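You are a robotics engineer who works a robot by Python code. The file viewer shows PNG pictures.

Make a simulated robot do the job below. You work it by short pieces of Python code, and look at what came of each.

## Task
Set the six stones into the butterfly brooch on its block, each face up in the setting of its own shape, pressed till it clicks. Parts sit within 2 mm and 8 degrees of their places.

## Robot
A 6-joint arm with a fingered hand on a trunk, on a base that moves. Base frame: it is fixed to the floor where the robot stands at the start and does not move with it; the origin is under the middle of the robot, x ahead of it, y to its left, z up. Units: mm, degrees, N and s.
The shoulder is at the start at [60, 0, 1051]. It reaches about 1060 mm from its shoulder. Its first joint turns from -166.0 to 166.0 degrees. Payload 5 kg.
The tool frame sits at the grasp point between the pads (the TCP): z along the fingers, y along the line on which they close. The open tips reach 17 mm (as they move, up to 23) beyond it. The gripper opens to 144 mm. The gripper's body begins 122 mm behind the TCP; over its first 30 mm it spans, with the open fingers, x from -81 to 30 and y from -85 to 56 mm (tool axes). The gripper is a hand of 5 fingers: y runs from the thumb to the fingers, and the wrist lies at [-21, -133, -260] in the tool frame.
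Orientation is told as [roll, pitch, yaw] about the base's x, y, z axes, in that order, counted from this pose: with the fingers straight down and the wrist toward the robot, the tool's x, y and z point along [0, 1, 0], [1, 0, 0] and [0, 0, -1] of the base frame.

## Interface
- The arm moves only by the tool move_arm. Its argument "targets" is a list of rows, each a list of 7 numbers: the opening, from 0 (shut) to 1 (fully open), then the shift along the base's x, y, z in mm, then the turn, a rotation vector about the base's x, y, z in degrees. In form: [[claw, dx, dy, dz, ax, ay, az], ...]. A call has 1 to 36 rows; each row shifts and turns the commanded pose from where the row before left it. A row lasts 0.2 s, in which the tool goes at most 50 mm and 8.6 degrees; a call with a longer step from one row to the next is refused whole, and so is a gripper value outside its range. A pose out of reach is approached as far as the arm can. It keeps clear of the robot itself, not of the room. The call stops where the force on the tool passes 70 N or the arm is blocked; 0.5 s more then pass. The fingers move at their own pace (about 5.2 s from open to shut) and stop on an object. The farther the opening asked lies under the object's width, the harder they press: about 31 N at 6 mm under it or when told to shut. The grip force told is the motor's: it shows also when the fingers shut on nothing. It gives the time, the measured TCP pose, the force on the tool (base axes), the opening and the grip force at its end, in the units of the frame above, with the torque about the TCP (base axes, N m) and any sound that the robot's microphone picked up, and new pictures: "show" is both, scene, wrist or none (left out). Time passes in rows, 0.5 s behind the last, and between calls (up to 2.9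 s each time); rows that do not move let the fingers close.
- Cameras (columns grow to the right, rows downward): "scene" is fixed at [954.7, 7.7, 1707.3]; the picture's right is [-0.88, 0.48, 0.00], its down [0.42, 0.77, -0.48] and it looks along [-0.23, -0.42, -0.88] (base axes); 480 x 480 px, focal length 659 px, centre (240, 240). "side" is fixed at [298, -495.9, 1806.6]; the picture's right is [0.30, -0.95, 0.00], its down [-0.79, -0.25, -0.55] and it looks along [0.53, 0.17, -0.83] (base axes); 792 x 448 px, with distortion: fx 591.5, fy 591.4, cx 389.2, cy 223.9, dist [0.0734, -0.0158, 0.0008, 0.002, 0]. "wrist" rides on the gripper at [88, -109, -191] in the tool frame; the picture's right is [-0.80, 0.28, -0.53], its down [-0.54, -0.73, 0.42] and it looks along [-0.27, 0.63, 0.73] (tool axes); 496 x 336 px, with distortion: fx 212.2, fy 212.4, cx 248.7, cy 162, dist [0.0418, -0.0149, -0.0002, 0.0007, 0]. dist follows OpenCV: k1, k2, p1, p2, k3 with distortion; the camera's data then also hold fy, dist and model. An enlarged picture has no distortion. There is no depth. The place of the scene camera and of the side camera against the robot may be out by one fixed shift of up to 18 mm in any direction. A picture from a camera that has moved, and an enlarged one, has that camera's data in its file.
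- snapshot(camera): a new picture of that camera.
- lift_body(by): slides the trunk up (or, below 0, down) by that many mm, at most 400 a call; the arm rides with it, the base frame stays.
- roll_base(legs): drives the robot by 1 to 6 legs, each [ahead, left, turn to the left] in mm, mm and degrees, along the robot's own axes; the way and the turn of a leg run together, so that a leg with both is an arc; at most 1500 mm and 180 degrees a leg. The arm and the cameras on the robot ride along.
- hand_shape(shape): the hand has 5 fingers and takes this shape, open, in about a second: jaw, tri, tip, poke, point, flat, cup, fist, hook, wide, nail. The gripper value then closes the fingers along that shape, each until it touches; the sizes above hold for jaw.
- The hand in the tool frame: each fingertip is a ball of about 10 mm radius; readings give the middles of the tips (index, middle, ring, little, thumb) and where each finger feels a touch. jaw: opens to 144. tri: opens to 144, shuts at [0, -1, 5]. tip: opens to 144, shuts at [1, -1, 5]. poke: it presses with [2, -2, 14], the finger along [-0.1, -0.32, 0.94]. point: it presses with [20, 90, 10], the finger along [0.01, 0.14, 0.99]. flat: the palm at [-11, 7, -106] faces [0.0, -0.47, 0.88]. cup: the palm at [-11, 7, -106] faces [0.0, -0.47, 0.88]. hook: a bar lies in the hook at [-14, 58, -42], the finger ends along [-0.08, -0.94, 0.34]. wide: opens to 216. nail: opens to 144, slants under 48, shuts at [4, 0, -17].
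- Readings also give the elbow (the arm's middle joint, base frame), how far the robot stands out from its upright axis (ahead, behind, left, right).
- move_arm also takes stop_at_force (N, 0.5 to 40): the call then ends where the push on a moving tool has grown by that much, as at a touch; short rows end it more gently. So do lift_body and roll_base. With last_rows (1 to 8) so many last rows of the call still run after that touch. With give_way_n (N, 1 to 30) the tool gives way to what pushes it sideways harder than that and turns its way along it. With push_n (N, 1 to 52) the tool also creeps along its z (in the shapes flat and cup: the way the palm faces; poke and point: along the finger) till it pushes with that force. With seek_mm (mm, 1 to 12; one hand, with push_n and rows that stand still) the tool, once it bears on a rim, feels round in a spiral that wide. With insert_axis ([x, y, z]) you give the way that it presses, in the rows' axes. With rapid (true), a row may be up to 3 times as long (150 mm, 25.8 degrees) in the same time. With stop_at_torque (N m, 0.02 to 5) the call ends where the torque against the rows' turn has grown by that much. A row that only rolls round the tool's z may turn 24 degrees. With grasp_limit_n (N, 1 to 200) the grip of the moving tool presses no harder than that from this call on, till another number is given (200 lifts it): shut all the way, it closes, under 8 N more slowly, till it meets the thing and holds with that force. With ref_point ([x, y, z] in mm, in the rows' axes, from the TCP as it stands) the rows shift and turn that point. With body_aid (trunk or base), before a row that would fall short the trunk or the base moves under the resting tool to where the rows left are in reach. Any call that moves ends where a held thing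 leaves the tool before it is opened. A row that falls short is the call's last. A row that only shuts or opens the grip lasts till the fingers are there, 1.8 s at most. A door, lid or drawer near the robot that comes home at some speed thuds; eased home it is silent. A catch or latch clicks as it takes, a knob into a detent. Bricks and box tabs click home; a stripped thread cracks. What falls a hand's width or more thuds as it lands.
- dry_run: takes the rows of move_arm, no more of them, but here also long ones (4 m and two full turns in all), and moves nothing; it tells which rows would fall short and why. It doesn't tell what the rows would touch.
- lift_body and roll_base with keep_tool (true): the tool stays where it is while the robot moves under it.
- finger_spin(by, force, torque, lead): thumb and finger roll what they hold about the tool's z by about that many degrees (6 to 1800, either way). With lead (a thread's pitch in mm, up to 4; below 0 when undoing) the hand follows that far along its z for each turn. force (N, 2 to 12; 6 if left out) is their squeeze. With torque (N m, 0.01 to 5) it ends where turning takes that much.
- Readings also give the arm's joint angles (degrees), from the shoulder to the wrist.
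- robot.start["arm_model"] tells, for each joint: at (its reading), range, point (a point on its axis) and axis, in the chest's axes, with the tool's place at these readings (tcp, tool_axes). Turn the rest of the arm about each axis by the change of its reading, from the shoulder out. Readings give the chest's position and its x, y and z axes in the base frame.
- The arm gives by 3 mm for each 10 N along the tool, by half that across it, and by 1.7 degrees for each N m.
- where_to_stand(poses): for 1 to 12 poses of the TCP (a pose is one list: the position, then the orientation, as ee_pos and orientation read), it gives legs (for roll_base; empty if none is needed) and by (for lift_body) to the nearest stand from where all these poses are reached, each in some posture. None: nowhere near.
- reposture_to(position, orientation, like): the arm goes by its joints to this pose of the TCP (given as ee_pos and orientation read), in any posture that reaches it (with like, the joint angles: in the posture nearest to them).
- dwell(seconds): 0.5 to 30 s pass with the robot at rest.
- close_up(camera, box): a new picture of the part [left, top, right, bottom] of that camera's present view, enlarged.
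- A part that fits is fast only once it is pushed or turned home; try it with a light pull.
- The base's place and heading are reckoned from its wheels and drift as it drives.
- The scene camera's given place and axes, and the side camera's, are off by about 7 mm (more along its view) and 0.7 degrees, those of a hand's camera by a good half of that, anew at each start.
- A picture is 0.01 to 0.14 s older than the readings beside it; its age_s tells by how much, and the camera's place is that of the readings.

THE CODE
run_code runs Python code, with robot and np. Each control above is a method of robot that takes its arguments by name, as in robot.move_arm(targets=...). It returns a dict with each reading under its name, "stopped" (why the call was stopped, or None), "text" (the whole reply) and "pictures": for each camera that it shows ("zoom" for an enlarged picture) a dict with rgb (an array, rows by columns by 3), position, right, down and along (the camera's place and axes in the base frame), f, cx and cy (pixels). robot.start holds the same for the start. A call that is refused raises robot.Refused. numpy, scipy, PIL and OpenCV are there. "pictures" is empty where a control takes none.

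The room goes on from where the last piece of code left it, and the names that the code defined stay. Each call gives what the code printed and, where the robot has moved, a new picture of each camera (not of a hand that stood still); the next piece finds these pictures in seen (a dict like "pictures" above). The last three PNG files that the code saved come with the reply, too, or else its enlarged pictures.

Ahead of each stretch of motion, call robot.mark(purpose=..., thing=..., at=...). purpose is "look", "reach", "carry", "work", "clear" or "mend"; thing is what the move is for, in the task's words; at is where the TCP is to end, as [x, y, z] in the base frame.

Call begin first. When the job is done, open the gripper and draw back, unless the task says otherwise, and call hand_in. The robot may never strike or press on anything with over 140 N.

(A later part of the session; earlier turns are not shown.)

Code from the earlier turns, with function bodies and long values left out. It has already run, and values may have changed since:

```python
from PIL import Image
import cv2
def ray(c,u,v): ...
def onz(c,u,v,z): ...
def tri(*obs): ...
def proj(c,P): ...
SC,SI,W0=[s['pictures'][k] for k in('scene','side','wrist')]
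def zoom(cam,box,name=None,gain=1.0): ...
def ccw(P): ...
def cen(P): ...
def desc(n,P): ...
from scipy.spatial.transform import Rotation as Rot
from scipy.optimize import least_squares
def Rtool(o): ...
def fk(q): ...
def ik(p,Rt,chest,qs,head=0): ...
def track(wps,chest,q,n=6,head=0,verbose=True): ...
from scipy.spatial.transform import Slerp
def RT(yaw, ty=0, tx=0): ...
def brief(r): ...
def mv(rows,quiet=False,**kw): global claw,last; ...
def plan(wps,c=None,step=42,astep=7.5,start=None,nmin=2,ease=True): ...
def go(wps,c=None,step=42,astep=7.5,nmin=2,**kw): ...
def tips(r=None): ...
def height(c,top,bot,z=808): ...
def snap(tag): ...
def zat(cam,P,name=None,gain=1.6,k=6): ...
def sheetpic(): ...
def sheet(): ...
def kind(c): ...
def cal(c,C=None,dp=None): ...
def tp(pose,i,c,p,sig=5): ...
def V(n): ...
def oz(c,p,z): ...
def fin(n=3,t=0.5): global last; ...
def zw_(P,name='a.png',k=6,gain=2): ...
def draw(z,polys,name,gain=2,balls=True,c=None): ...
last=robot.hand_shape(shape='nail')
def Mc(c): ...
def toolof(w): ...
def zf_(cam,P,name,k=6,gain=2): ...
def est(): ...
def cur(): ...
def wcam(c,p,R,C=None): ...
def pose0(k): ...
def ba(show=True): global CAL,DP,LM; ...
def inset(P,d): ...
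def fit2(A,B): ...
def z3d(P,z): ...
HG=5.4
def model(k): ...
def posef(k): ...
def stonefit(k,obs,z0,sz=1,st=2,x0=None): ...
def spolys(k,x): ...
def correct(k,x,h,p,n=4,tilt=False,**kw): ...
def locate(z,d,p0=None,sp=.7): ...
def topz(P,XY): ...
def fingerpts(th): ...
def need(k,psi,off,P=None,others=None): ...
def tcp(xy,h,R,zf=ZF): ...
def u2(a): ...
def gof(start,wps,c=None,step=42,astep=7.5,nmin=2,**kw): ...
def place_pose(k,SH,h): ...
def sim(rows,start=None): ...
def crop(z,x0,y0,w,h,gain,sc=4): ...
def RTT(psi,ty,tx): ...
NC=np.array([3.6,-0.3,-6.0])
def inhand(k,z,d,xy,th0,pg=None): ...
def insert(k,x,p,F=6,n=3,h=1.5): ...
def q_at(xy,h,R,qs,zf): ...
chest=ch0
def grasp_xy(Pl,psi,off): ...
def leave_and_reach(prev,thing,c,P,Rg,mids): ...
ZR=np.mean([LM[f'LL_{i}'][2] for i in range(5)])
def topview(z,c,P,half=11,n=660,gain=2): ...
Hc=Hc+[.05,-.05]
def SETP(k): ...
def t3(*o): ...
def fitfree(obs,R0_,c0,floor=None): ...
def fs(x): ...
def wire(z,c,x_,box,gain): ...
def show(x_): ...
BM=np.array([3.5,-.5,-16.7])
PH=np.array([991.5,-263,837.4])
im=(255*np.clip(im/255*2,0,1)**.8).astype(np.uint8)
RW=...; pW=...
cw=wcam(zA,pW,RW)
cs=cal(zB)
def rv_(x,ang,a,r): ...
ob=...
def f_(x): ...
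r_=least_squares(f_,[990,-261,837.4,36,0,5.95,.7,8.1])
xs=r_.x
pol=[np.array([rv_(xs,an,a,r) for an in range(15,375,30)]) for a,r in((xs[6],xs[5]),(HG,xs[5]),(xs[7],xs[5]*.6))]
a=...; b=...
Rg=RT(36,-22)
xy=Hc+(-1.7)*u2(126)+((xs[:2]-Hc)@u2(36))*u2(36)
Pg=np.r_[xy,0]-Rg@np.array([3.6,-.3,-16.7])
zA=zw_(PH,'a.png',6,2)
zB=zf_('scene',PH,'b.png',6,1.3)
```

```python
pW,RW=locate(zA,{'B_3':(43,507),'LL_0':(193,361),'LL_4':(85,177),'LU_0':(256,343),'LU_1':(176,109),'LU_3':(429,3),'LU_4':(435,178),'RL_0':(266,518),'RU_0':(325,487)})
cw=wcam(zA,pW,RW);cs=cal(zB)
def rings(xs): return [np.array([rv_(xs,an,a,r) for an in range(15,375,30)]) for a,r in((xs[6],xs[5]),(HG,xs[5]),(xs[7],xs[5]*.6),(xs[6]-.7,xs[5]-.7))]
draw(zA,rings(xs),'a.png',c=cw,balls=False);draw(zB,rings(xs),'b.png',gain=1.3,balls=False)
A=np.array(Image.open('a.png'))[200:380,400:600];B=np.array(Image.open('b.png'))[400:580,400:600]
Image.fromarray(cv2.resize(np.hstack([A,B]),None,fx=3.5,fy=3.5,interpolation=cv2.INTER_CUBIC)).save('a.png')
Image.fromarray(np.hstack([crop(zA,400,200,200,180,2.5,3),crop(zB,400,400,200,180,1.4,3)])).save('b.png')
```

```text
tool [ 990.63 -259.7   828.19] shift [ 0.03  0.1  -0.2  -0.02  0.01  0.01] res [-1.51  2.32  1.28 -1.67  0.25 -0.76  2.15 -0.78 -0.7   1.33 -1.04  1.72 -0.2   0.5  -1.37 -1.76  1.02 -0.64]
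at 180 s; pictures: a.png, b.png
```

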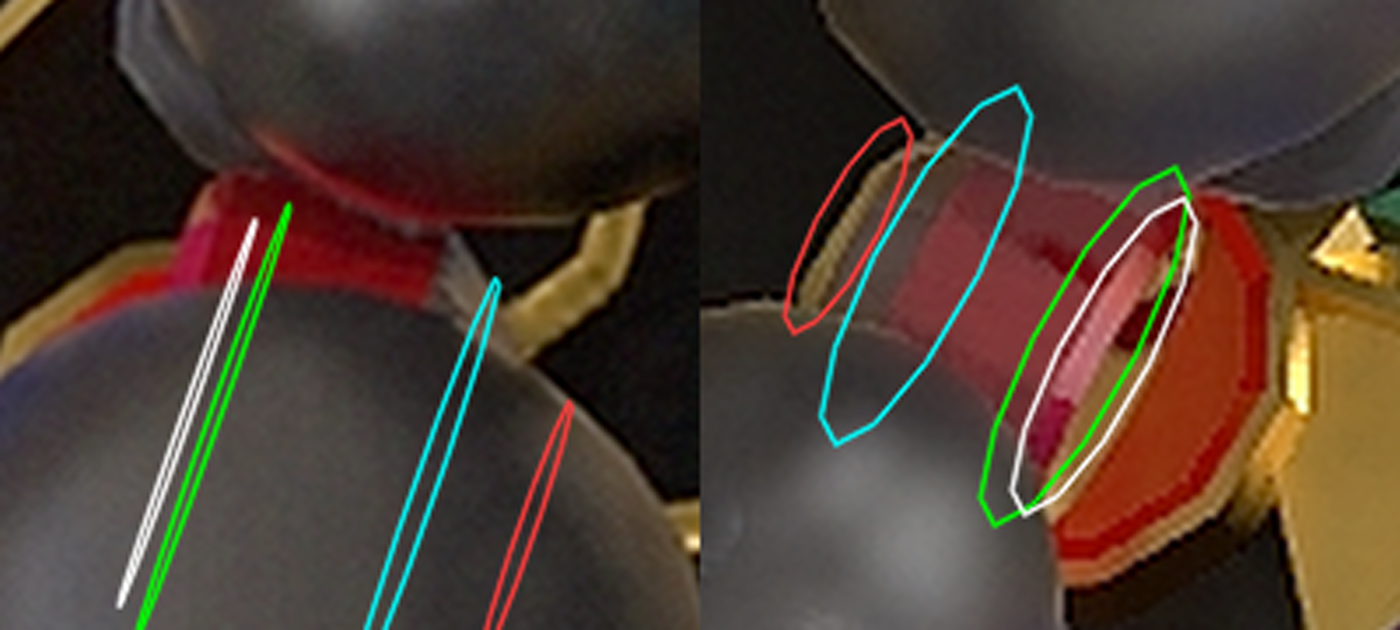

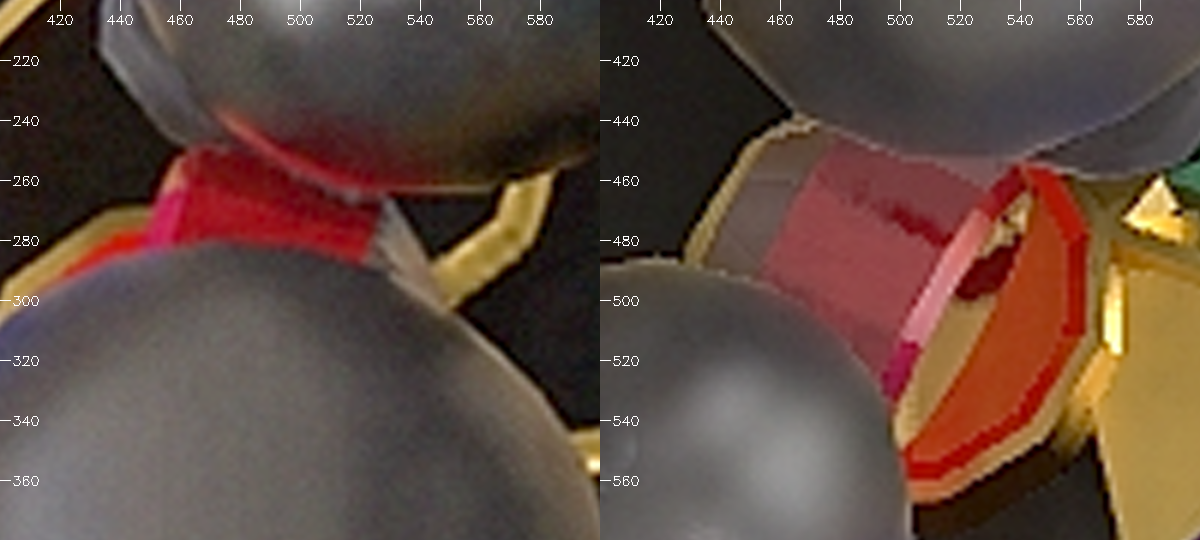

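```python
def SR(x): # stone frame: x toward far edge (up when standing), y along pinch, z crown
    return Rot.from_euler('z',x[3]+90,degrees=True).as_matrix()@Rot.from_euler('y',-x[4],degrees=True).as_matrix()@Rot.from_euler('x',x[6] if len(x)>6 else 0,degrees=True).as_matrix()@Rot.from_euler('z',x[5],degrees=True).as_matrix()
PROF={'b':(0,5.3),'l':(.7,6.0),'t':(6.45,6.0),'c':(9.3,3.6)}
def rp(k,an):
    a,r=PROF[k];return np.array([r*np.cos(np.radians(an)),-r*np.sin(np.radians(an)),a])
def rfit(ob,x0,sd):
    def f(x):
        res=list((x-x0)/sd)
        for c_,k_,d_ in ob:
            for an,uv in d_.items(): res+=list((proj(c_,x[:3]+SR(x)@rp(k_,an))[0]*2-uv)/1.5)
        return res
    r=least_squares(f,x0);print('stone',r.x,'rms',np.sqrt(np.mean(r.fun**2)).round(2),'sd',np.sqrt(np.diag(np.linalg.inv(r.jac.T@r.jac))));return r.x
def rrings(t,Rs): return [np.array([t+Rs@rp(k,an) for an in range(15,375,30)]) for k in 'ltcb']
xr=rfit([(cs,'t',{-15:(468,460),15:(455,488)}),(cs,'l',{-15:(515,481),15:(502,509),-45:(531,463)}),(cs,'b',{-15:(520,486),15:(507,512),165:(519,526),195:(531,502)}),(cw,'t',{45:(528,266),15:(523,283)}),(cw,'l',{45:(468,249),15:(461,264)})],np.array([988.4,-258.6,836,40,88,0.]),np.array([3,3,1,10,15,10.]))
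print('back centre rel',(xr[:2]-Hc)@u2(126),(xr[:2]-Hc)@u2(36))
SHr=(RW.T@(xr[:3]-pW),RW.T@SR(xr))
# obstacle cloud
def dens(P,n=40): return np.concatenate([np.linspace(a,b,n) for a,b in zip(P,np.roll(P,-1,0))])
OB={}
for k in('LU','B'):
    pl=spolys(k,np.r_[model(k)[1],ZR-1.3,0,0,0]);OB[k]=np.concatenate([dens(pl[1]*(1-a)+pl[2]*a) for a in(0,.33,.66,1)])
for k in('RU','H','B','LU'): OB['rim'+k]=np.concatenate([dens(SETP(k)),dens(z3d(inset(SETP(k),.8),ZR))])
FT=np.array([[4.6,13.5,-15.4],[3.1,-14.2,-18.]])
NL=np.array([[x,y,z] for x in np.linspace(-1.5,9.3,10) for y,z in((5.3,-7.5),(7,-6),(-6.1,-7),(-8,-6))])
def clear(p,R):
    out={}
    for nm,T,r in(('ix',FT[0],9.3),('th',FT[1],10.6)):
        for k,Q in OB.items():
            d=np.linalg.norm(Q-(p+R@T),axis=1).min()-r
            if d<1.5: out[nm+'-'+k]=round(float(d),1)
    N=p+NL@R.T;out['nail z']=round(float(N[:,2].min()-ZR),1);i=N[:,2].argsort()[:2];out['nail r,az']=[(round(float(np.hypot(*(q[:2]-Hc))),1),int(np.degrees(np.arctan2(q[1]-Hc[1],q[0]-Hc[0])))) for q in N[i]]
    for k in('B','LU'): out['nail-'+k]=round(float(np.linalg.norm(OB[k][None]-N[:,None],axis=2).min()),1)
    return out
LE=np.array([-5.8,0,0.])
def rpose(az,th,xl,zl):
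    Rs=SR(np.array([0,0,0,az,th,xr[5]]));t=np.r_[Hc+xl*u2(az+90),zl]-Rs@LE;R=Rs@SHr[1].T;return t-R@SHr[0],R
qn=np.array(last['joint angles'])
for az in (34.3,42,64.3):
  for th in (45,38,32,26,20):
    p_,R_=rpose(az,th,-5.6,ZR-.5);q,e=ik(p_,R_,chest,qn,.2);print(az,th,q.round(0),round(e,1),clear(p_,R_))
```

```text
stone [ 988.69 -258.57  836.08   39.54   84.78   -3.2 ] rms 0.93 sd [0.06 0.07 0.14 0.75 0.7  0.68]
back centre rel 3.569951971182566 0.18887377547360415
34.3 45 [  24.   38.    0.   90.   51.   31. -118.] 0.0 {'nail z': 1.4, 'nail r,az': [(7.1, -169), (6.8, -160)], 'nail-B': 5.9, 'nail-LU': 10.7}
34.3 38 [  23.   36.    0.   96.   69.   23. -134.] 0.0 {'th-B': 0.4, 'nail z': 0.3, 'nail r,az': [(7.2, -171), (6.8, -162)], 'nail-B': 6.3, 'nail-LU': 10.5}
34.3 32 [  22.   34.    0.  101.   93.   18. -159.] 0.0 {'ix-LU': 1.3, 'th-B': -1.3, 'nail z': -0.6, 'nail r,az': [(7.2, -171), (6.9, -163)], 'nail-B': 6.6, 'nail-LU': 10.5}
34.3 26 [  20.   34.    0.  102.  105.   16. -172.] 14.7 {'ix-LU': -0.2, 'th-B': -2.9, 'th-rimRU': 1.5, 'th-rimB': 0.9, 'nail z': -1.5, 'nail r,az': [(7.2, -170), (6.9, -163)], 'nail-B': 7.2, 'nail-LU': 10.6}
34.3 20 [  20.   33.    0.  101.  104.   14. -172.] 39.5 {'ix-LU': -1.7, 'ix-rimLU': 0.4, 'th-B': -4.6, 'th-rimRU': 0.5, 'th-rimB': -0.3, 'nail z': -2.4, 'nail r,az': [(7.1, -169), (6.9, -162)], 'nail-B': 7.9, 'nail-LU': 10.9}
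42 45 [  26.   40.    0.   87.   48.   39. -125.] 0.0 {'nail z': 1.4, 'nail r,az': [(7.1, -162), (6.8, -153)], 'nail-B': 6.4, 'nail-LU': 9.9}
42 38 [  25.   37.    0.   94.   63.   31. -139.] 0.0 {'ix-LU': 1.4, 'nail z': 0.3, 'nail r,az': [(7.2, -163), (6.8, -154)], 'nail-B': 6.6, 'nail-LU': 9.9}
42 32 [  24.   35.    0.   99.   81.   26. -157.] 0.0 {'ix-LU': -0.0, 'th-B': -0.1, 'nail z': -0.6, 'nail r,az': [(7.2, -163), (6.9, -155)], 'nail-B': 6.9, 'nail-LU': 9.9}
42 26 [  23.   34.    0.  101.   94.   24. -172.] 9.5 {'ix-LU': -1.5, 'ix-rimLU': 1.2, 'th-B': -1.7, 'th-rimRU': 1.2, 'th-rimB': 1.3, 'nail z': -1.5, 'nail r,az': [(7.2, -163), (6.9, -155)], 'nail-B': 7.4, 'nail-LU': 10.0}
42 20 [  22.   34.    0.  100.   94.   21. -172.] 34.9 {'ix-LU': -3.0, 'ix-rimLU': -0.1, 'th-B': -3.4, 'th-rimRU': 0.0, 'th-rimB': -0.2, 'nail z': -2.4, 'nail r,az': [(7.1, -162), (6.9, -155)], 'nail-B': 8.1, 'nail-LU': 10.4}
64.3 45 [  29.   48.    0.   74.   35.   63. -143.] 0.0 {'ix-LU': 0.1, 'nail z': 1.4, 'nail r,az': [(7.1, -139), (6.8, -130)], 'nail-B': 8.1, 'nail-LU': 8.0}
64.3 38 [  29.   44.    0.   82.   45.   56. -153.] 0.0 {'ix-LU': -1.1, 'nail z': 0.3, 'nail r,az': [(7.2, -141), (6.8, -132)], 'nail-B': 8.1, 'nail-LU': 8.2}
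64.3 32 [  29.   41.    0.   88.   55.   51. -164.] 0.0 {'ix-LU': -2.2, 'nail z': -0.6, 'nail r,az': [(7.2, -141), (6.9, -133)], 'nail-B': 8.4, 'nail-LU': 8.5}
64.3 26 [  29.   40.    0.   92.   63.   48. -172.] 10.3 {'ix-LU': -3.4, 'ix-rimLU': 0.7, 'th-rimRU': 0.9, 'nail z': -1.5, 'nail r,az': [(7.2, -140), (6.9, -133)], 'nail-B': 8.8, 'nail-LU': 8.9}
64.3 20 [  28.   39.    0.   92.   64.   45. -172.] 36.9 {'ix-LU': -4.7, 'ix-rimLU': -0.4, 'th-B': 0.8, 'th-rimRU': -0.3, 'nail z': -2.4, 'nail r,az': [(7.1, -139), (6.9, -132)], 'nail-B': 9.4, 'nail-LU': 9.4}
at 180 s; pictures: none, as the robot has not moved
```

```python
wp=[rpose(39,81,2.2,833.6),rpose(38,70,0,835.6),rpose(37,58,-2.4,836.2),rpose(36,47,-4.5,836.2),rpose(35.5,38,-5.6,835.4)]
robot.mark(purpose='mend',thing='red stone',at=[float(v) for v in rpose(35.5,38,-5.6,ZR-.5)[0]])
rows=plan(wp,c=0,step=4,astep=4.5,start=(pW,RW));sim(rows,(pW,RW))
mv(rows)
print(last['touch'],wp[-1][0])
zA=zw_(PH,'a.png',6,2);zB=zf_('scene',PH,'b.png',6,1.3);zC=zf_('side',PH,'c.png',6,1.5)
```

```text
rows 11 max step [ 1.  6.  0. 11.  9. 10.  8.  0.] min j5 24.0 end [  23.   36.    0.   96.   67.   24. -134.    0.]
{'stopped': None, 'ee_pos': [995.5, -268.9, 837.0], 'orientation': [-24.6, -2.7, 33.3], 'wrist_force': [0.2, 0.2, -0.1], 'gripper_width': 5.8, 'gripper_force': 4.9, 'joint angles': [23.4, 35.5, 0.0, 95.4, 65.5, 24.7, -133.4]} tips [4.9, 13.5, -15.6] [3.9, -14.2, -18.0]
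   > touch: [[-1.0, 4.8, -9.4], -, -, -, [0.3, -6.0, -6.2]]
[[-1.0, 4.8, -9.4], None, None, None, [0.3, -6.0, -6.2]] [ 996.31 -267.63  835.09]
at 182 s; pictures: scene, wrist, side, a.png, b.png, c.png
```

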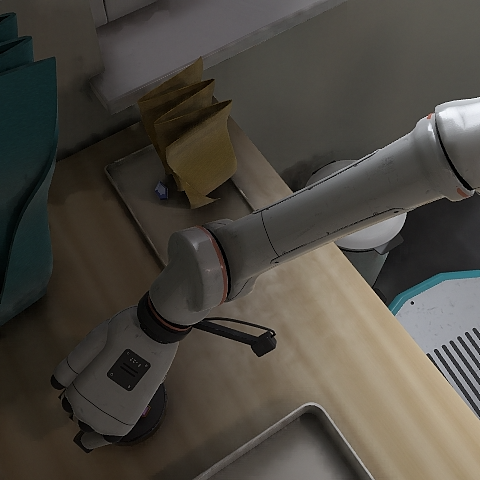

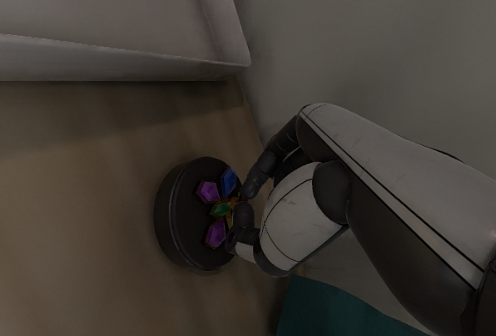

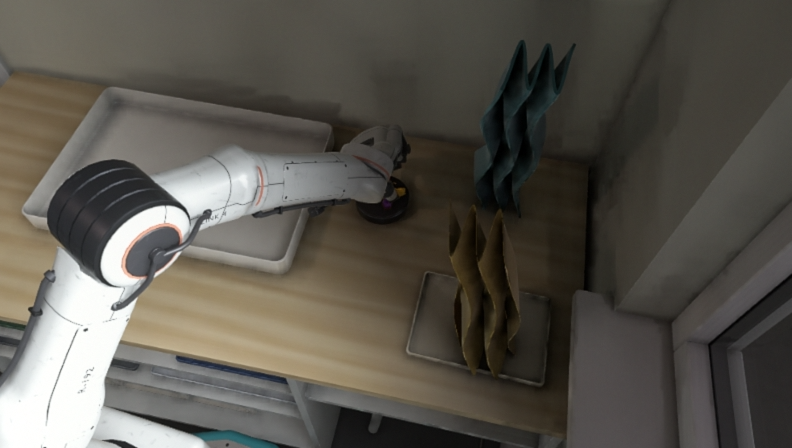

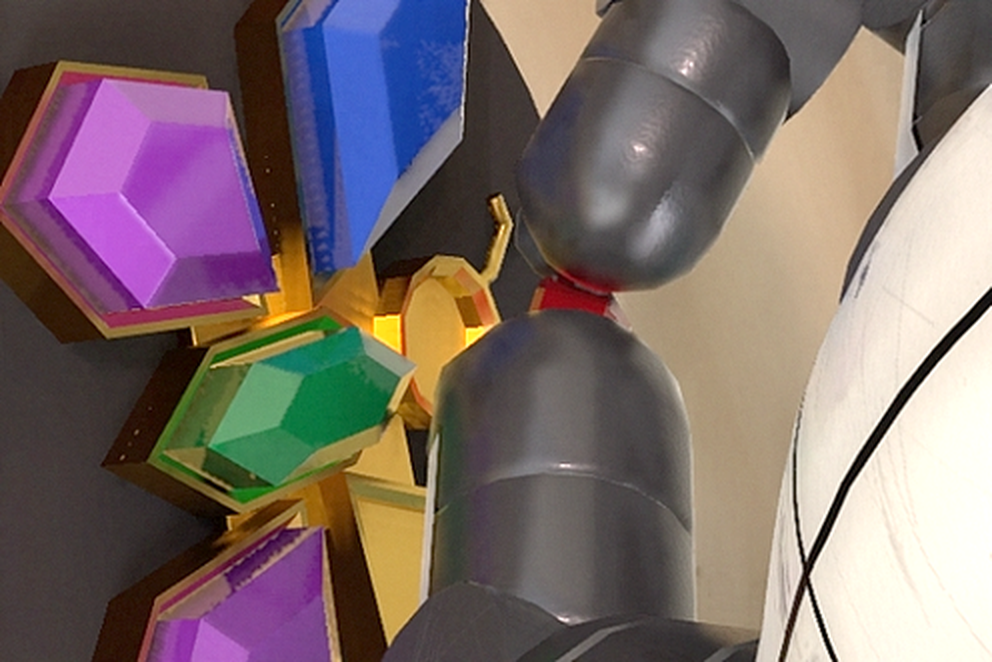

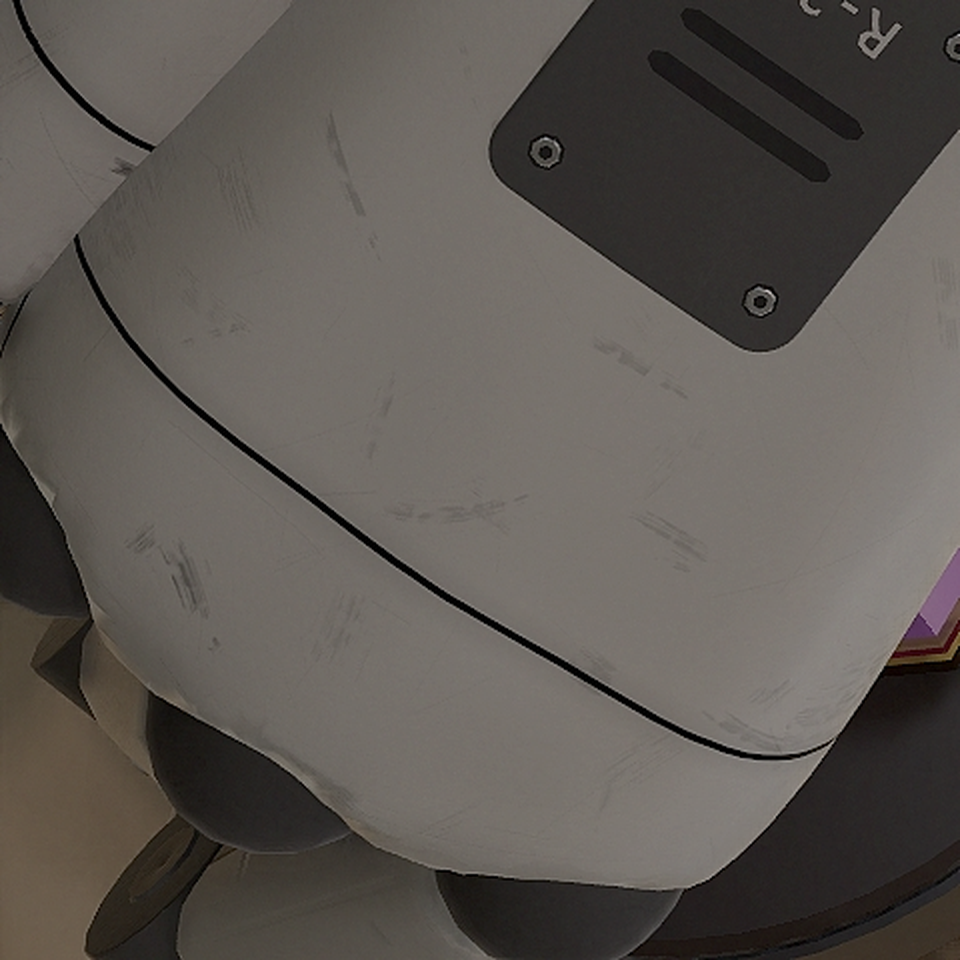

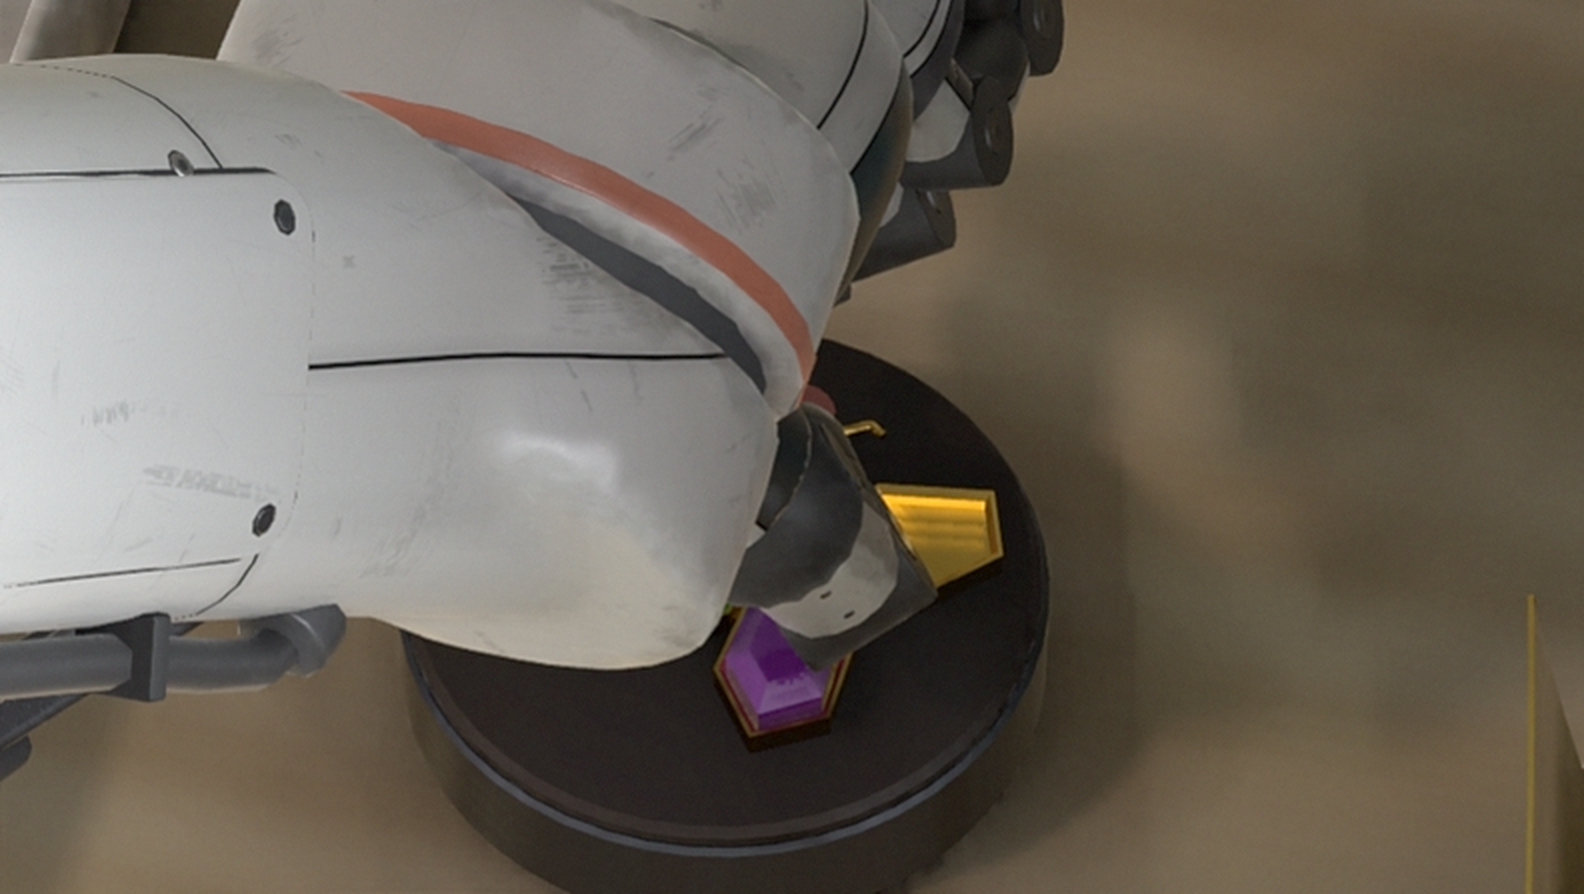

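```python
print(est()[0],{k:np.round(proj(wcam(zA,*est()),v)[0]*2).tolist() for k,v in LM.items() if k[:2] in('LU','B_','RL','LL','RU','H_')})
pW,RW=locate(zA,{'B_3':(146,461),'LL_1':(107,337),'LL_3':(57,62),'LL_4':(205,76),'RU_0':(345,475),'RL_0':(303,500)})
cw=wcam(zA,pW,RW)
t_=pW+RW@SHr[0];Rs_=RW@SHr[1];le=t_+Rs_@LE
print('low edge',(le[:2]-Hc)@u2(125.5),(le[:2]-Hc)@u2(35.5),le[2]-ZR,'tilt',np.degrees(np.arccos(Rs_[2,2])))
draw(zA,rrings(t_,Rs_)+[SETP(k) for k in('H','B','LL','RU')],'a.png',c=cw,balls=False,gain=1.5);draw(zC,rrings(t_,Rs_)+[SETP('RU')],'c.png',gain=2,balls=False)
A=np.array(Image.open('c.png'))[350:510,740:940];Image.fromarray(np.hstack([cv2.resize(A,None,fx=4,fy=4,interpolation=cv2.INTER_CUBIC),crop(zC,740,350,200,160,2,4)])).save('c.png')
```

```text
[ 995.82 -269.19  836.86] {'B_0': [398.0, 344.0], 'B_3': [142.0, 444.0], 'H_0': [449.0, 327.0], 'LL_0': [264.0, 299.0], 'LL_1': [102.0, 322.0], 'LL_2': [-16.0, 191.0], 'LL_3': [54.0, 43.0], 'LL_4': [200.0, 62.0], 'LU_0': [309.0, 291.0], 'LU_1': [271.0, 6.0], 'LU_2': [365.0, -121.0], 'LU_3': [451.0, -52.0], 'LU_4': [439.0, 144.0], 'RL_0': [299.0, 484.0], 'RL_1': [330.0, 741.0], 'RL_2': [208.0, 863.0], 'RL_3': [93.0, 782.0], 'RL_4': [150.0, 583.0], 'RU_0': [342.0, 460.0], 'RU_1': [412.0, 740.0], 'RU_2': [542.0, 784.0], 'RU_3': [590.0, 659.0], 'RU_4': [508.0, 493.0]}
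tool [ 995.99 -267.9   836.82] shift [ 0.17  1.29 -0.03 -0.    0.   -0.03] res [ 0.07 -0.09 -0.89  1.3   1.13 -2.54 -1.45  0.81  0.89 -0.02 -0.09 -0.72]
low edge -5.640397119267662 -0.43929598110414186 4.03506384356092 tilt 38.22520903329996
at 182 s; pictures: a.png, c.png
```

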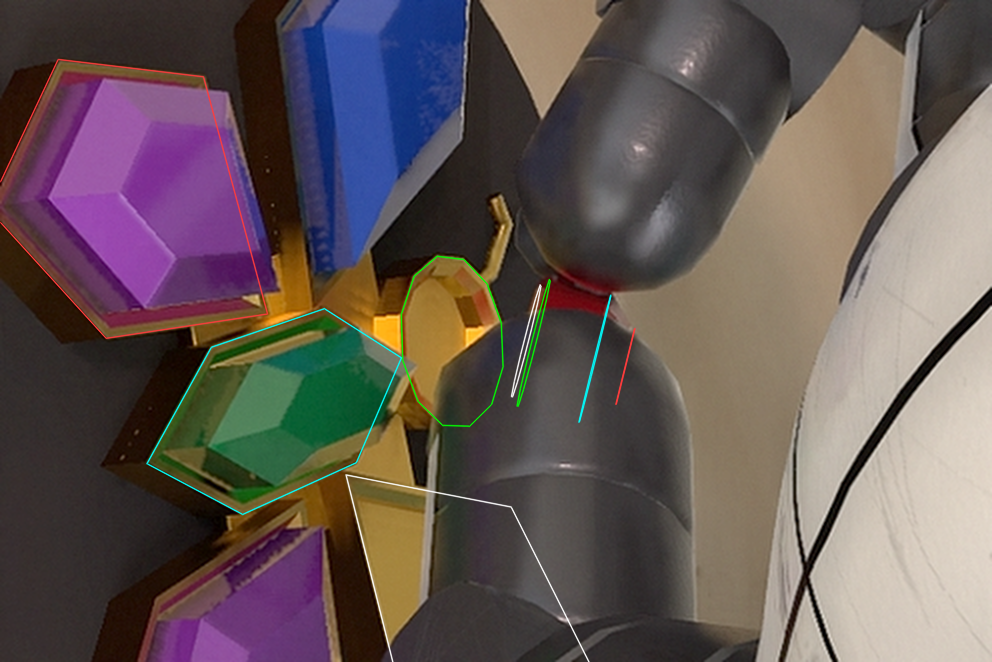

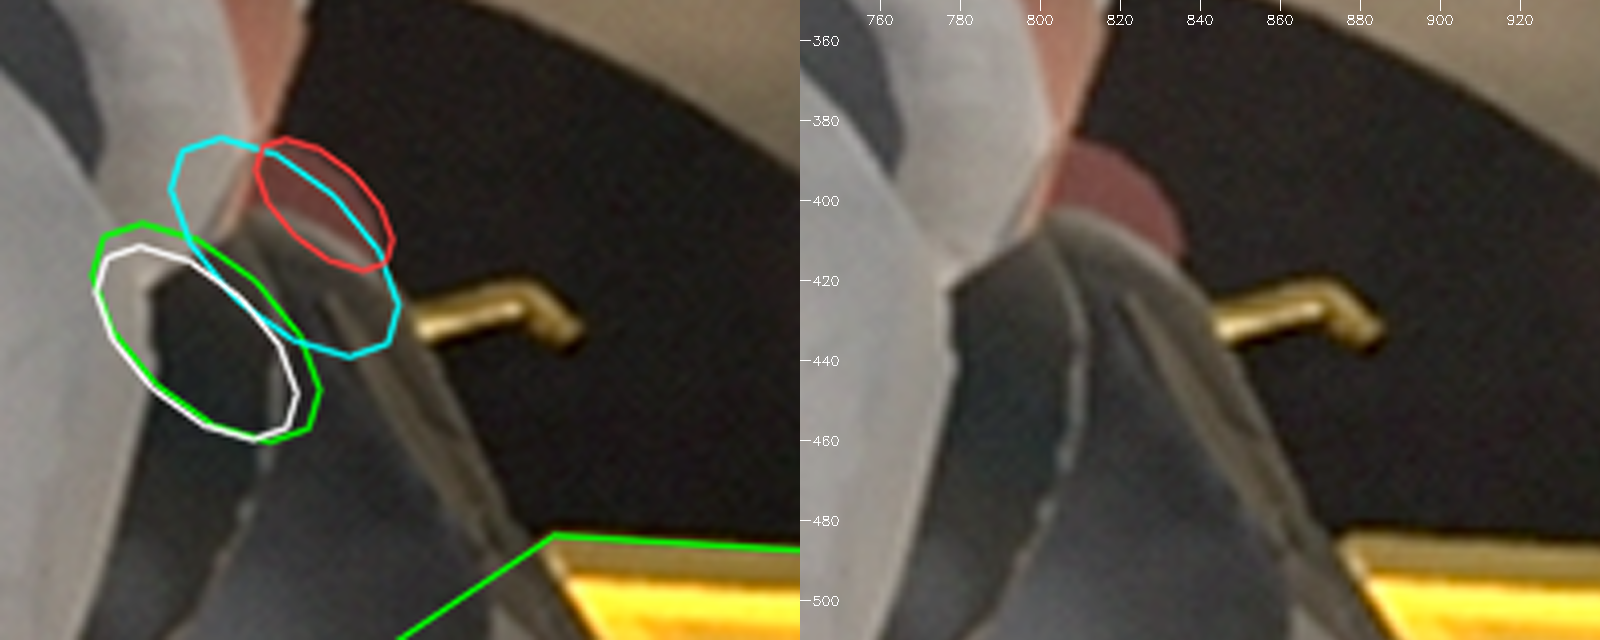

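```python
d=np.r_[.5*u2(125.5)+.45*u2(35.5),-2.4]
robot.mark(purpose='mend',thing='red stone',at=[float(v) for v in pW+d+[0,0,-2.6]])
mv([[0,*(d/2),0,0,0]]*2+[[0,0,0,-.65,0,0,0]]*4,stop_at_force=1.5)
print(est()[0],last['touch'])
mv([[11/144,0,0,0,0,0,0]]*2)
zA=zw_(PH,'a.png',6,1.6);zC=zf_('side',PH,'c.png',6,1.5)
```

```text
{'stopped': "stopped in row 6: the force on the tool changed by as much as was asked; the commanded pose now lies on the row's line, as far along as the tool got", 'ee_pos': [993.1, -267.0, 831.0], 'orientation': [-24.5, -2.7, 33.4], 'wrist_force': [-0.3, 0.2, 0.9], 'gripper_width': 4.9, 'gripper_force': 3.3, 'joint angles': [23.3, 35.8, 0.0, 95.7, 66.6, 24.6, -134.4]} tips [4.5, 13.4, -14.6] [3.9, -14.2, -18.0]
   > touch: [[0.2, 5.9, -9.1], -, -, -, [4.6, -8.5, -10.1]]
   > stopped in row 6: the force on the tool changed by as much as was asked; the commanded pose now lies on the row's line, as far along as the tool got
[ 994.4  -266.68  832.34] [[0.2, 5.9, -9.1], None, None, None, [4.6, -8.5, -10.1]]
{'stopped': None, 'ee_pos': [993.1, -267.0, 830.8], 'orientation': [-24.5, -2.7, 33.4], 'wrist_force': [0.0, -0.4, 0.9], 'gripper_width': 9.9, 'gripper_force': 0.0, 'joint angles': [23.3, 35.8, 0.0, 95.7, 66.8, 24.6, -134.6]} tips [4.0, 16.2, -14.8] [3.4, -16.2, -19.3]
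   > mean force: [0.17, -0.05, 0.47]
at 185 s; pictures: scene, wrist, side, a.png, c.png
```

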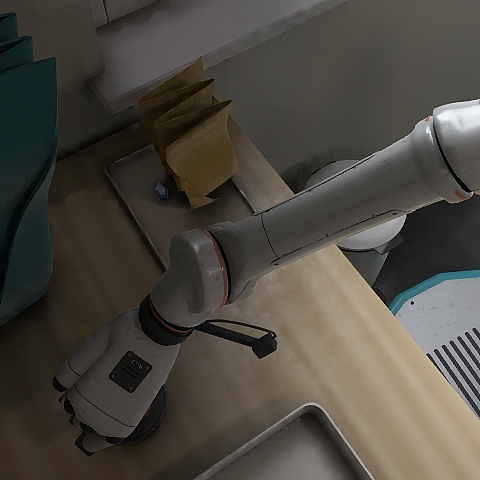

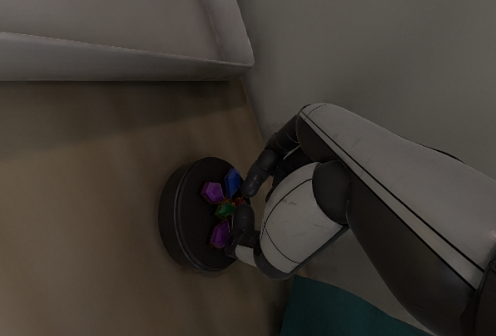

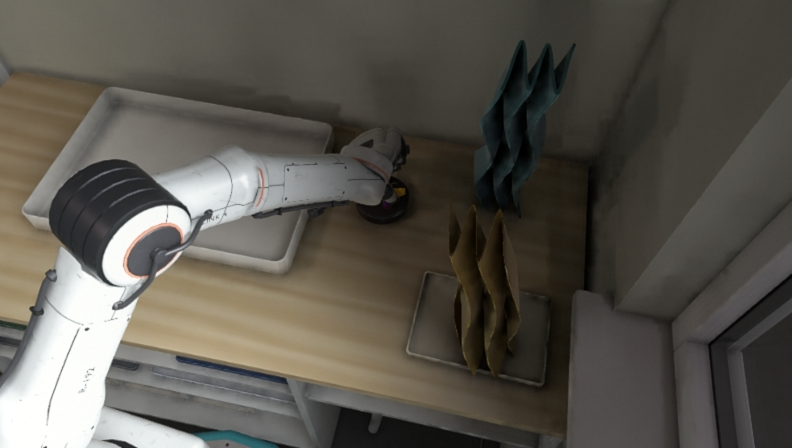

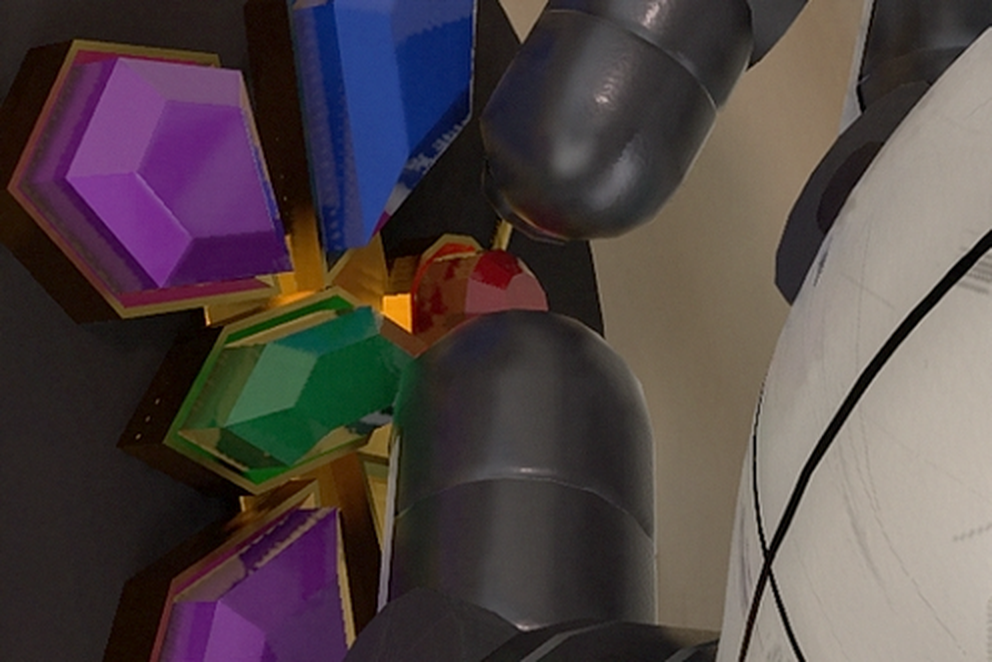

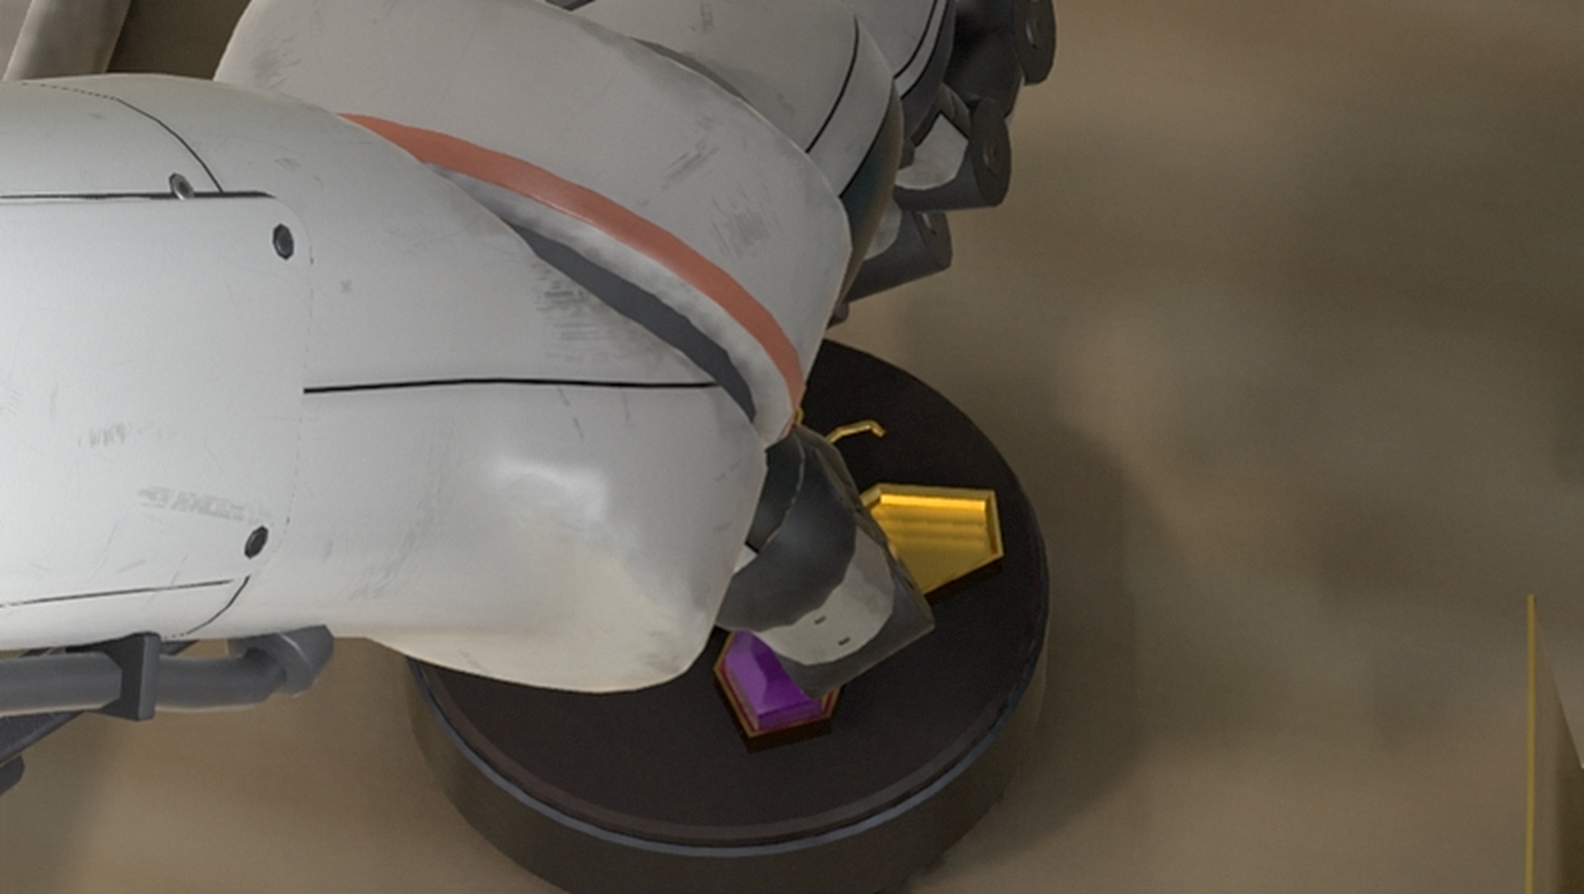

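```python
pW,RW=locate(zA,{'B_3':(162,444),'LL_1':(122,319),'LL_3':(73,41),'LL_4':(219,55),'LL_2':(7,188),'RL_0':(318,483)})
cw=wcam(zA,pW,RW)
t_=np.r_[Hc,830.7];Rs_=SR(np.array([0,0,0,34.3,0,0]))
draw(zA,rrings(t_,Rs_)+[SETP('H')],'a.png',c=cw,balls=False,gain=2.5)
A=np.array(Image.open('a.png'))[210:380,390:570];Image.fromarray(np.hstack([cv2.resize(A,None,fx=4,fy=4,interpolation=cv2.INTER_CUBIC),crop(zA,390,210,180,170,2.5,4)])).save('a.png')
```

```text
tool [ 995.01 -266.29  832.21] shift [ 0.61  0.38  0.05 -0.01  0.02  0.02] res [ 1.26 -1.02  1.16  0.75  1.06 -1.55 -2.12  1.51 -0.75  1.67 -0.55 -1.98]
at 185 s; pictures: a.png
```

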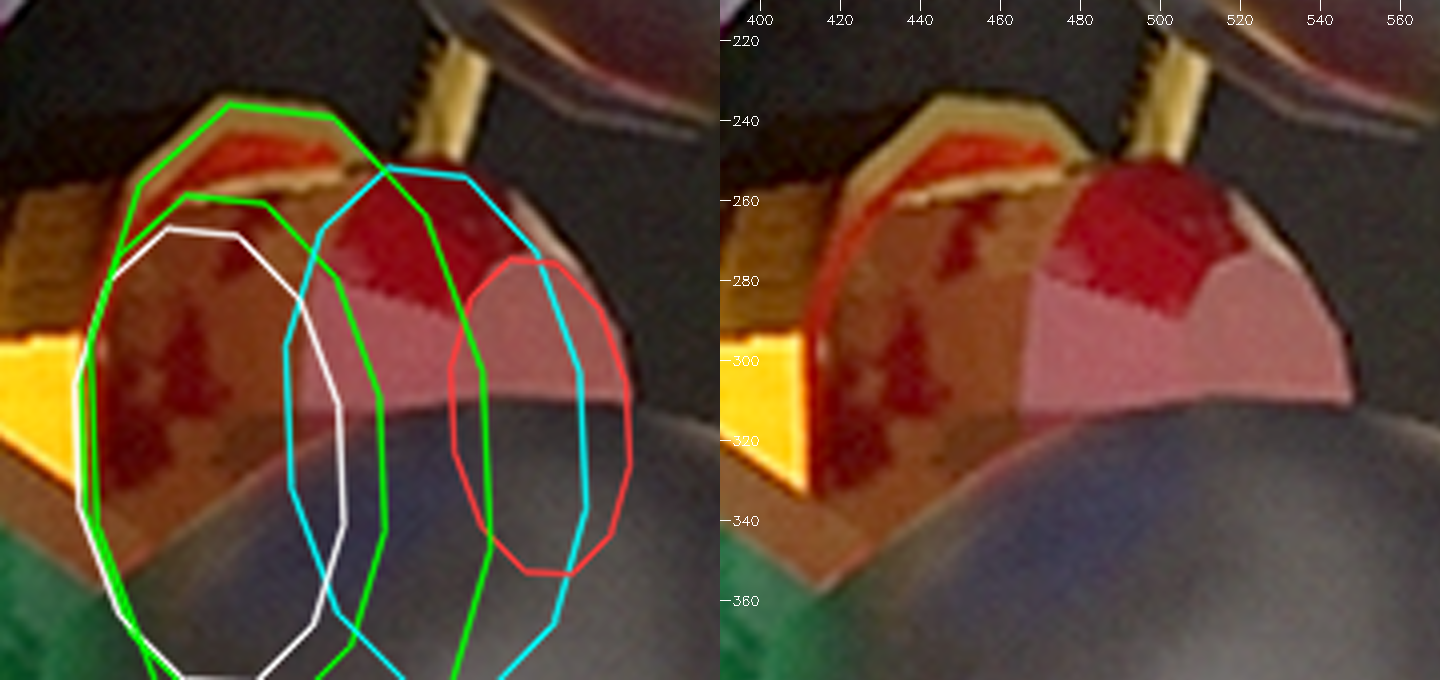

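```python
for k in 'tc': print(k,{an:np.round(proj(cw,t_+Rs_@rp(k,an))[0]*2).tolist() for an in range(-15,180,30)})
xr2=rfit([(cw,'t',{-15:(465,312),15:(469,280),45:(482,255),75:(502,250),105:(518,258)}),(cw,'c',{15:(505,290),45:(513,277),75:(523,272),105:(535,279)})],np.array([*Hc,831,34.3,0,0.,0]),np.array([.6,.6,.6,.01,4,20,4.]))
xr3=rfit([(cw,'t',{15:(465,312),45:(469,280),75:(482,255),105:(502,250),135:(518,258)}),(cw,'c',{45:(505,290),75:(513,277),105:(523,272),135:(535,279)})],np.array([*Hc,831,34.3,0,0.,0]),np.array([.6,.6,.6,.01,4,20,4.]))
print(xr2[:2]-Hc)
draw(zA,rrings(xr2[:3],SR(xr2))[:3]+[SETP('H')],'a.png',c=cw,balls=False,gain=2.5)
A=np.array(Image.open('a.png'))[210:380,390:570];Image.fromarray(np.hstack([cv2.resize(A,None,fx=4,fy=4,interpolation=cv2.INTER_CUBIC),crop(zA,390,210,180,170,2.5,4)])).save('a.png')
```

```text
t {-15: [461.0, 297.0], 15: [470.0, 267.0], 45: [487.0, 252.0], 75: [507.0, 254.0], 105: [524.0, 273.0], 135: [535.0, 303.0], 165: [537.0, 337.0]}
c {-15: [503.0, 302.0], 15: [508.0, 284.0], 45: [518.0, 275.0], 75: [529.0, 276.0], 105: [540.0, 287.0], 135: [546.0, 306.0], 165: [547.0, 326.0]}
stone [ 990.86 -261.3   830.75   34.3     1.31   15.48   -0.64] rms 0.89 sd [0.47 0.25 0.35 0.01 1.39 0.87 1.06]
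stone [ 990.86 -261.3   830.76   34.3     1.29   45.42   -0.62] rms 0.98 sd [0.47 0.25 0.35 0.01 1.39 0.87 1.06]
[0.22 0.28]
at 185 s; pictures: a.png
```

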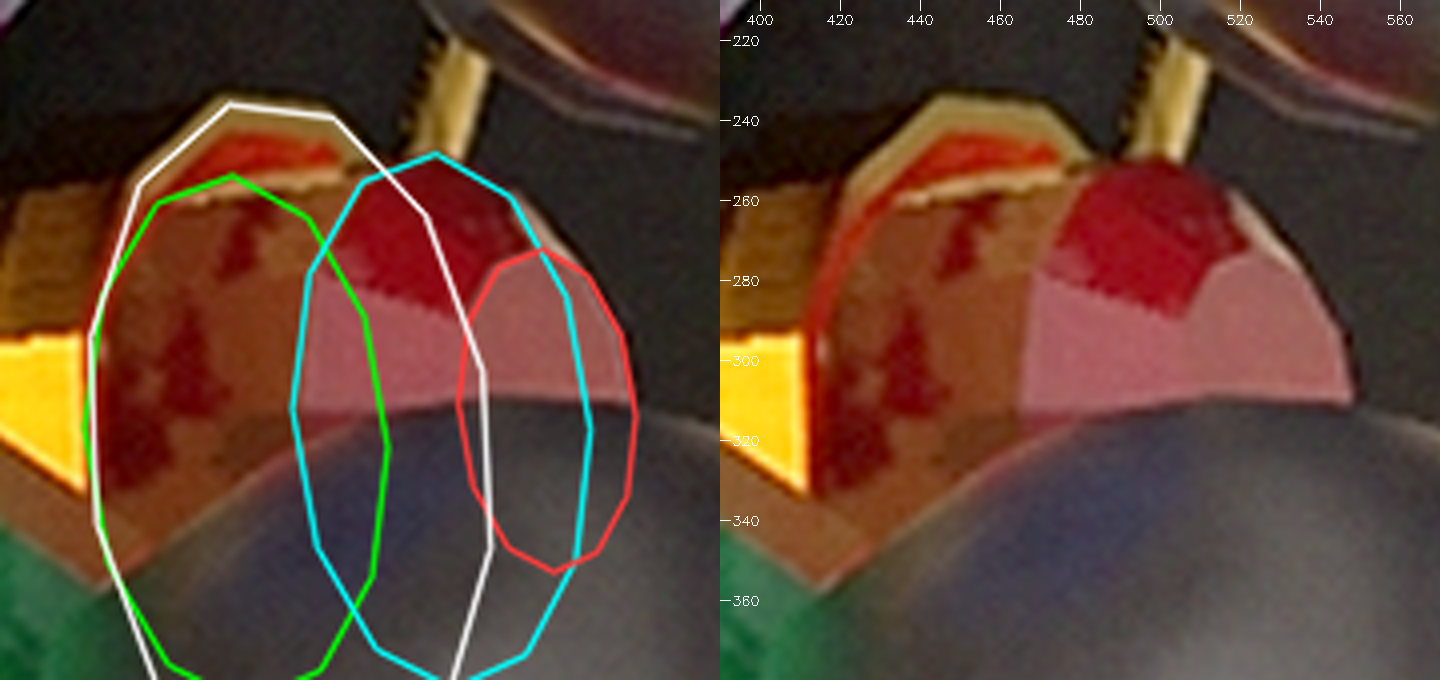

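```python
FT0=FT.copy();NL0=NL.copy()
def setop(o):
    global FT,NL
    FT=FT0+np.array([[0,1,0],[0,-1,0]])*(o-5.7)/2;NL=NL0+np.sign(NL0[:,1:2])*np.array([0,1,0])*(o-5.7)/2
for psi in (19.8,34.3,49.8):
  for off in (0,-1.5):
    for o in (10,4.5):
        setop(o);R_=RT(psi);p_=np.r_[xr2[:2]+off*u2(psi+90),834.8]-R_@NC;c_=clear(p_,R_);c_.pop('nail r,az');print(psi,off,o,c_)
print(pW+RW@NC)
```

```text
19.8 0 10 {'th-B': 0.1, 'nail z': 1.7, 'nail-B': 2.4, 'nail-LU': 8.9}
19.8 0 4.5 {'th-B': 0.3, 'nail z': 1.7, 'nail-B': 3.7, 'nail-LU': 9.3}
19.8 -1.5 10 {'th-B': 1.0, 'nail z': 1.7, 'nail-B': 2.8, 'nail-LU': 10.4}
19.8 -1.5 4.5 {'th-B': 1.3, 'nail z': 1.7, 'nail-B': 3.9, 'nail-LU': 10.8}
34.3 0 10 {'nail z': 1.7, 'nail-B': 2.6, 'nail-LU': 7.1}
34.3 0 4.5 {'nail z': 1.7, 'nail-B': 3.4, 'nail-LU': 8.1}
34.3 -1.5 10 {'nail z': 1.7, 'nail-B': 4.0, 'nail-LU': 8.5}
34.3 -1.5 4.5 {'nail z': 1.7, 'nail-B': 4.5, 'nail-LU': 9.5}
49.8 0 10 {'ix-LU': -0.1, 'nail z': 1.7, 'nail-B': 4.8, 'nail-LU': 5.8}
49.8 0 4.5 {'ix-LU': 0.4, 'nail z': 1.7, 'nail-B': 4.4, 'nail-LU': 7.4}
49.8 -1.5 10 {'ix-LU': 0.9, 'nail z': 1.7, 'nail-B': 6.2, 'nail-LU': 6.9}
49.8 -1.5 4.5 {'ix-LU': 1.4, 'nail z': 1.7, 'nail-B': 5.8, 'nail-LU': 8.5}
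[ 991.44 -261.74  836.17]
at 185 s; pictures: none, as the robot has not moved
```

```python
Rg=RT(19.8);N1=np.r_[xr2[:2]-1.3*u2(109.8),835.0];Pg=N1-Rg@NC
Rm=Slerp([0,1],Rot.from_matrix([RW,Rg]))([.15,.6]).as_matrix();N0=pW+RW@NC
robot.mark(purpose='mend',thing='red stone',at=[float(v) for v in Pg])
rows=plan([(N0+[0,0,2.2]-Rm[0]@NC,Rm[0]),((N0+N1)/2+[0,0,3]-Rm[1]@NC,Rm[1]),(Pg+[0,0,1.5],Rg)],c=11/144,step=4,astep=4.5,start=(pW,RW));sim(rows,(pW,RW))
mv(rows,stop_at_force=3)
print(Pg,est()[0])
zA=zw_(PH,'a.png',6,2);zB=zf_('scene',PH,'b.png',6,1.6);zC=zf_('side',PH,'c.png',6,1.5)
```

```text
rows 7 max step [ 1.  2.  0.  3.  9.  4. 12.  0.] min j5 26.0 end [ 26.  44.   0.  78.  32.  45. -88.   0.]
{'stopped': None, 'ee_pos': [991.6, -265.1, 829.5], 'orientation': [-0.1, 0.5, 19.7], 'wrist_force': [0.4, -1.8, 1.5], 'gripper_width': 11.8, 'gripper_force': 0.1, 'joint angles': [26.2, 44.0, 0.0, 78.3, 31.4, 44.8, -87.4]} tips [3.5, 17.4, -15.8] [3.0, -17.0, -17.6]
   > touch: [-, -, -, -, [9.6, -11.8, -6.7]]
[ 992.8  -265.81  829.  ] [ 992.48 -265.79  829.77]
at 187 s; pictures: scene, wrist, side, a.png, b.png, c.png
```

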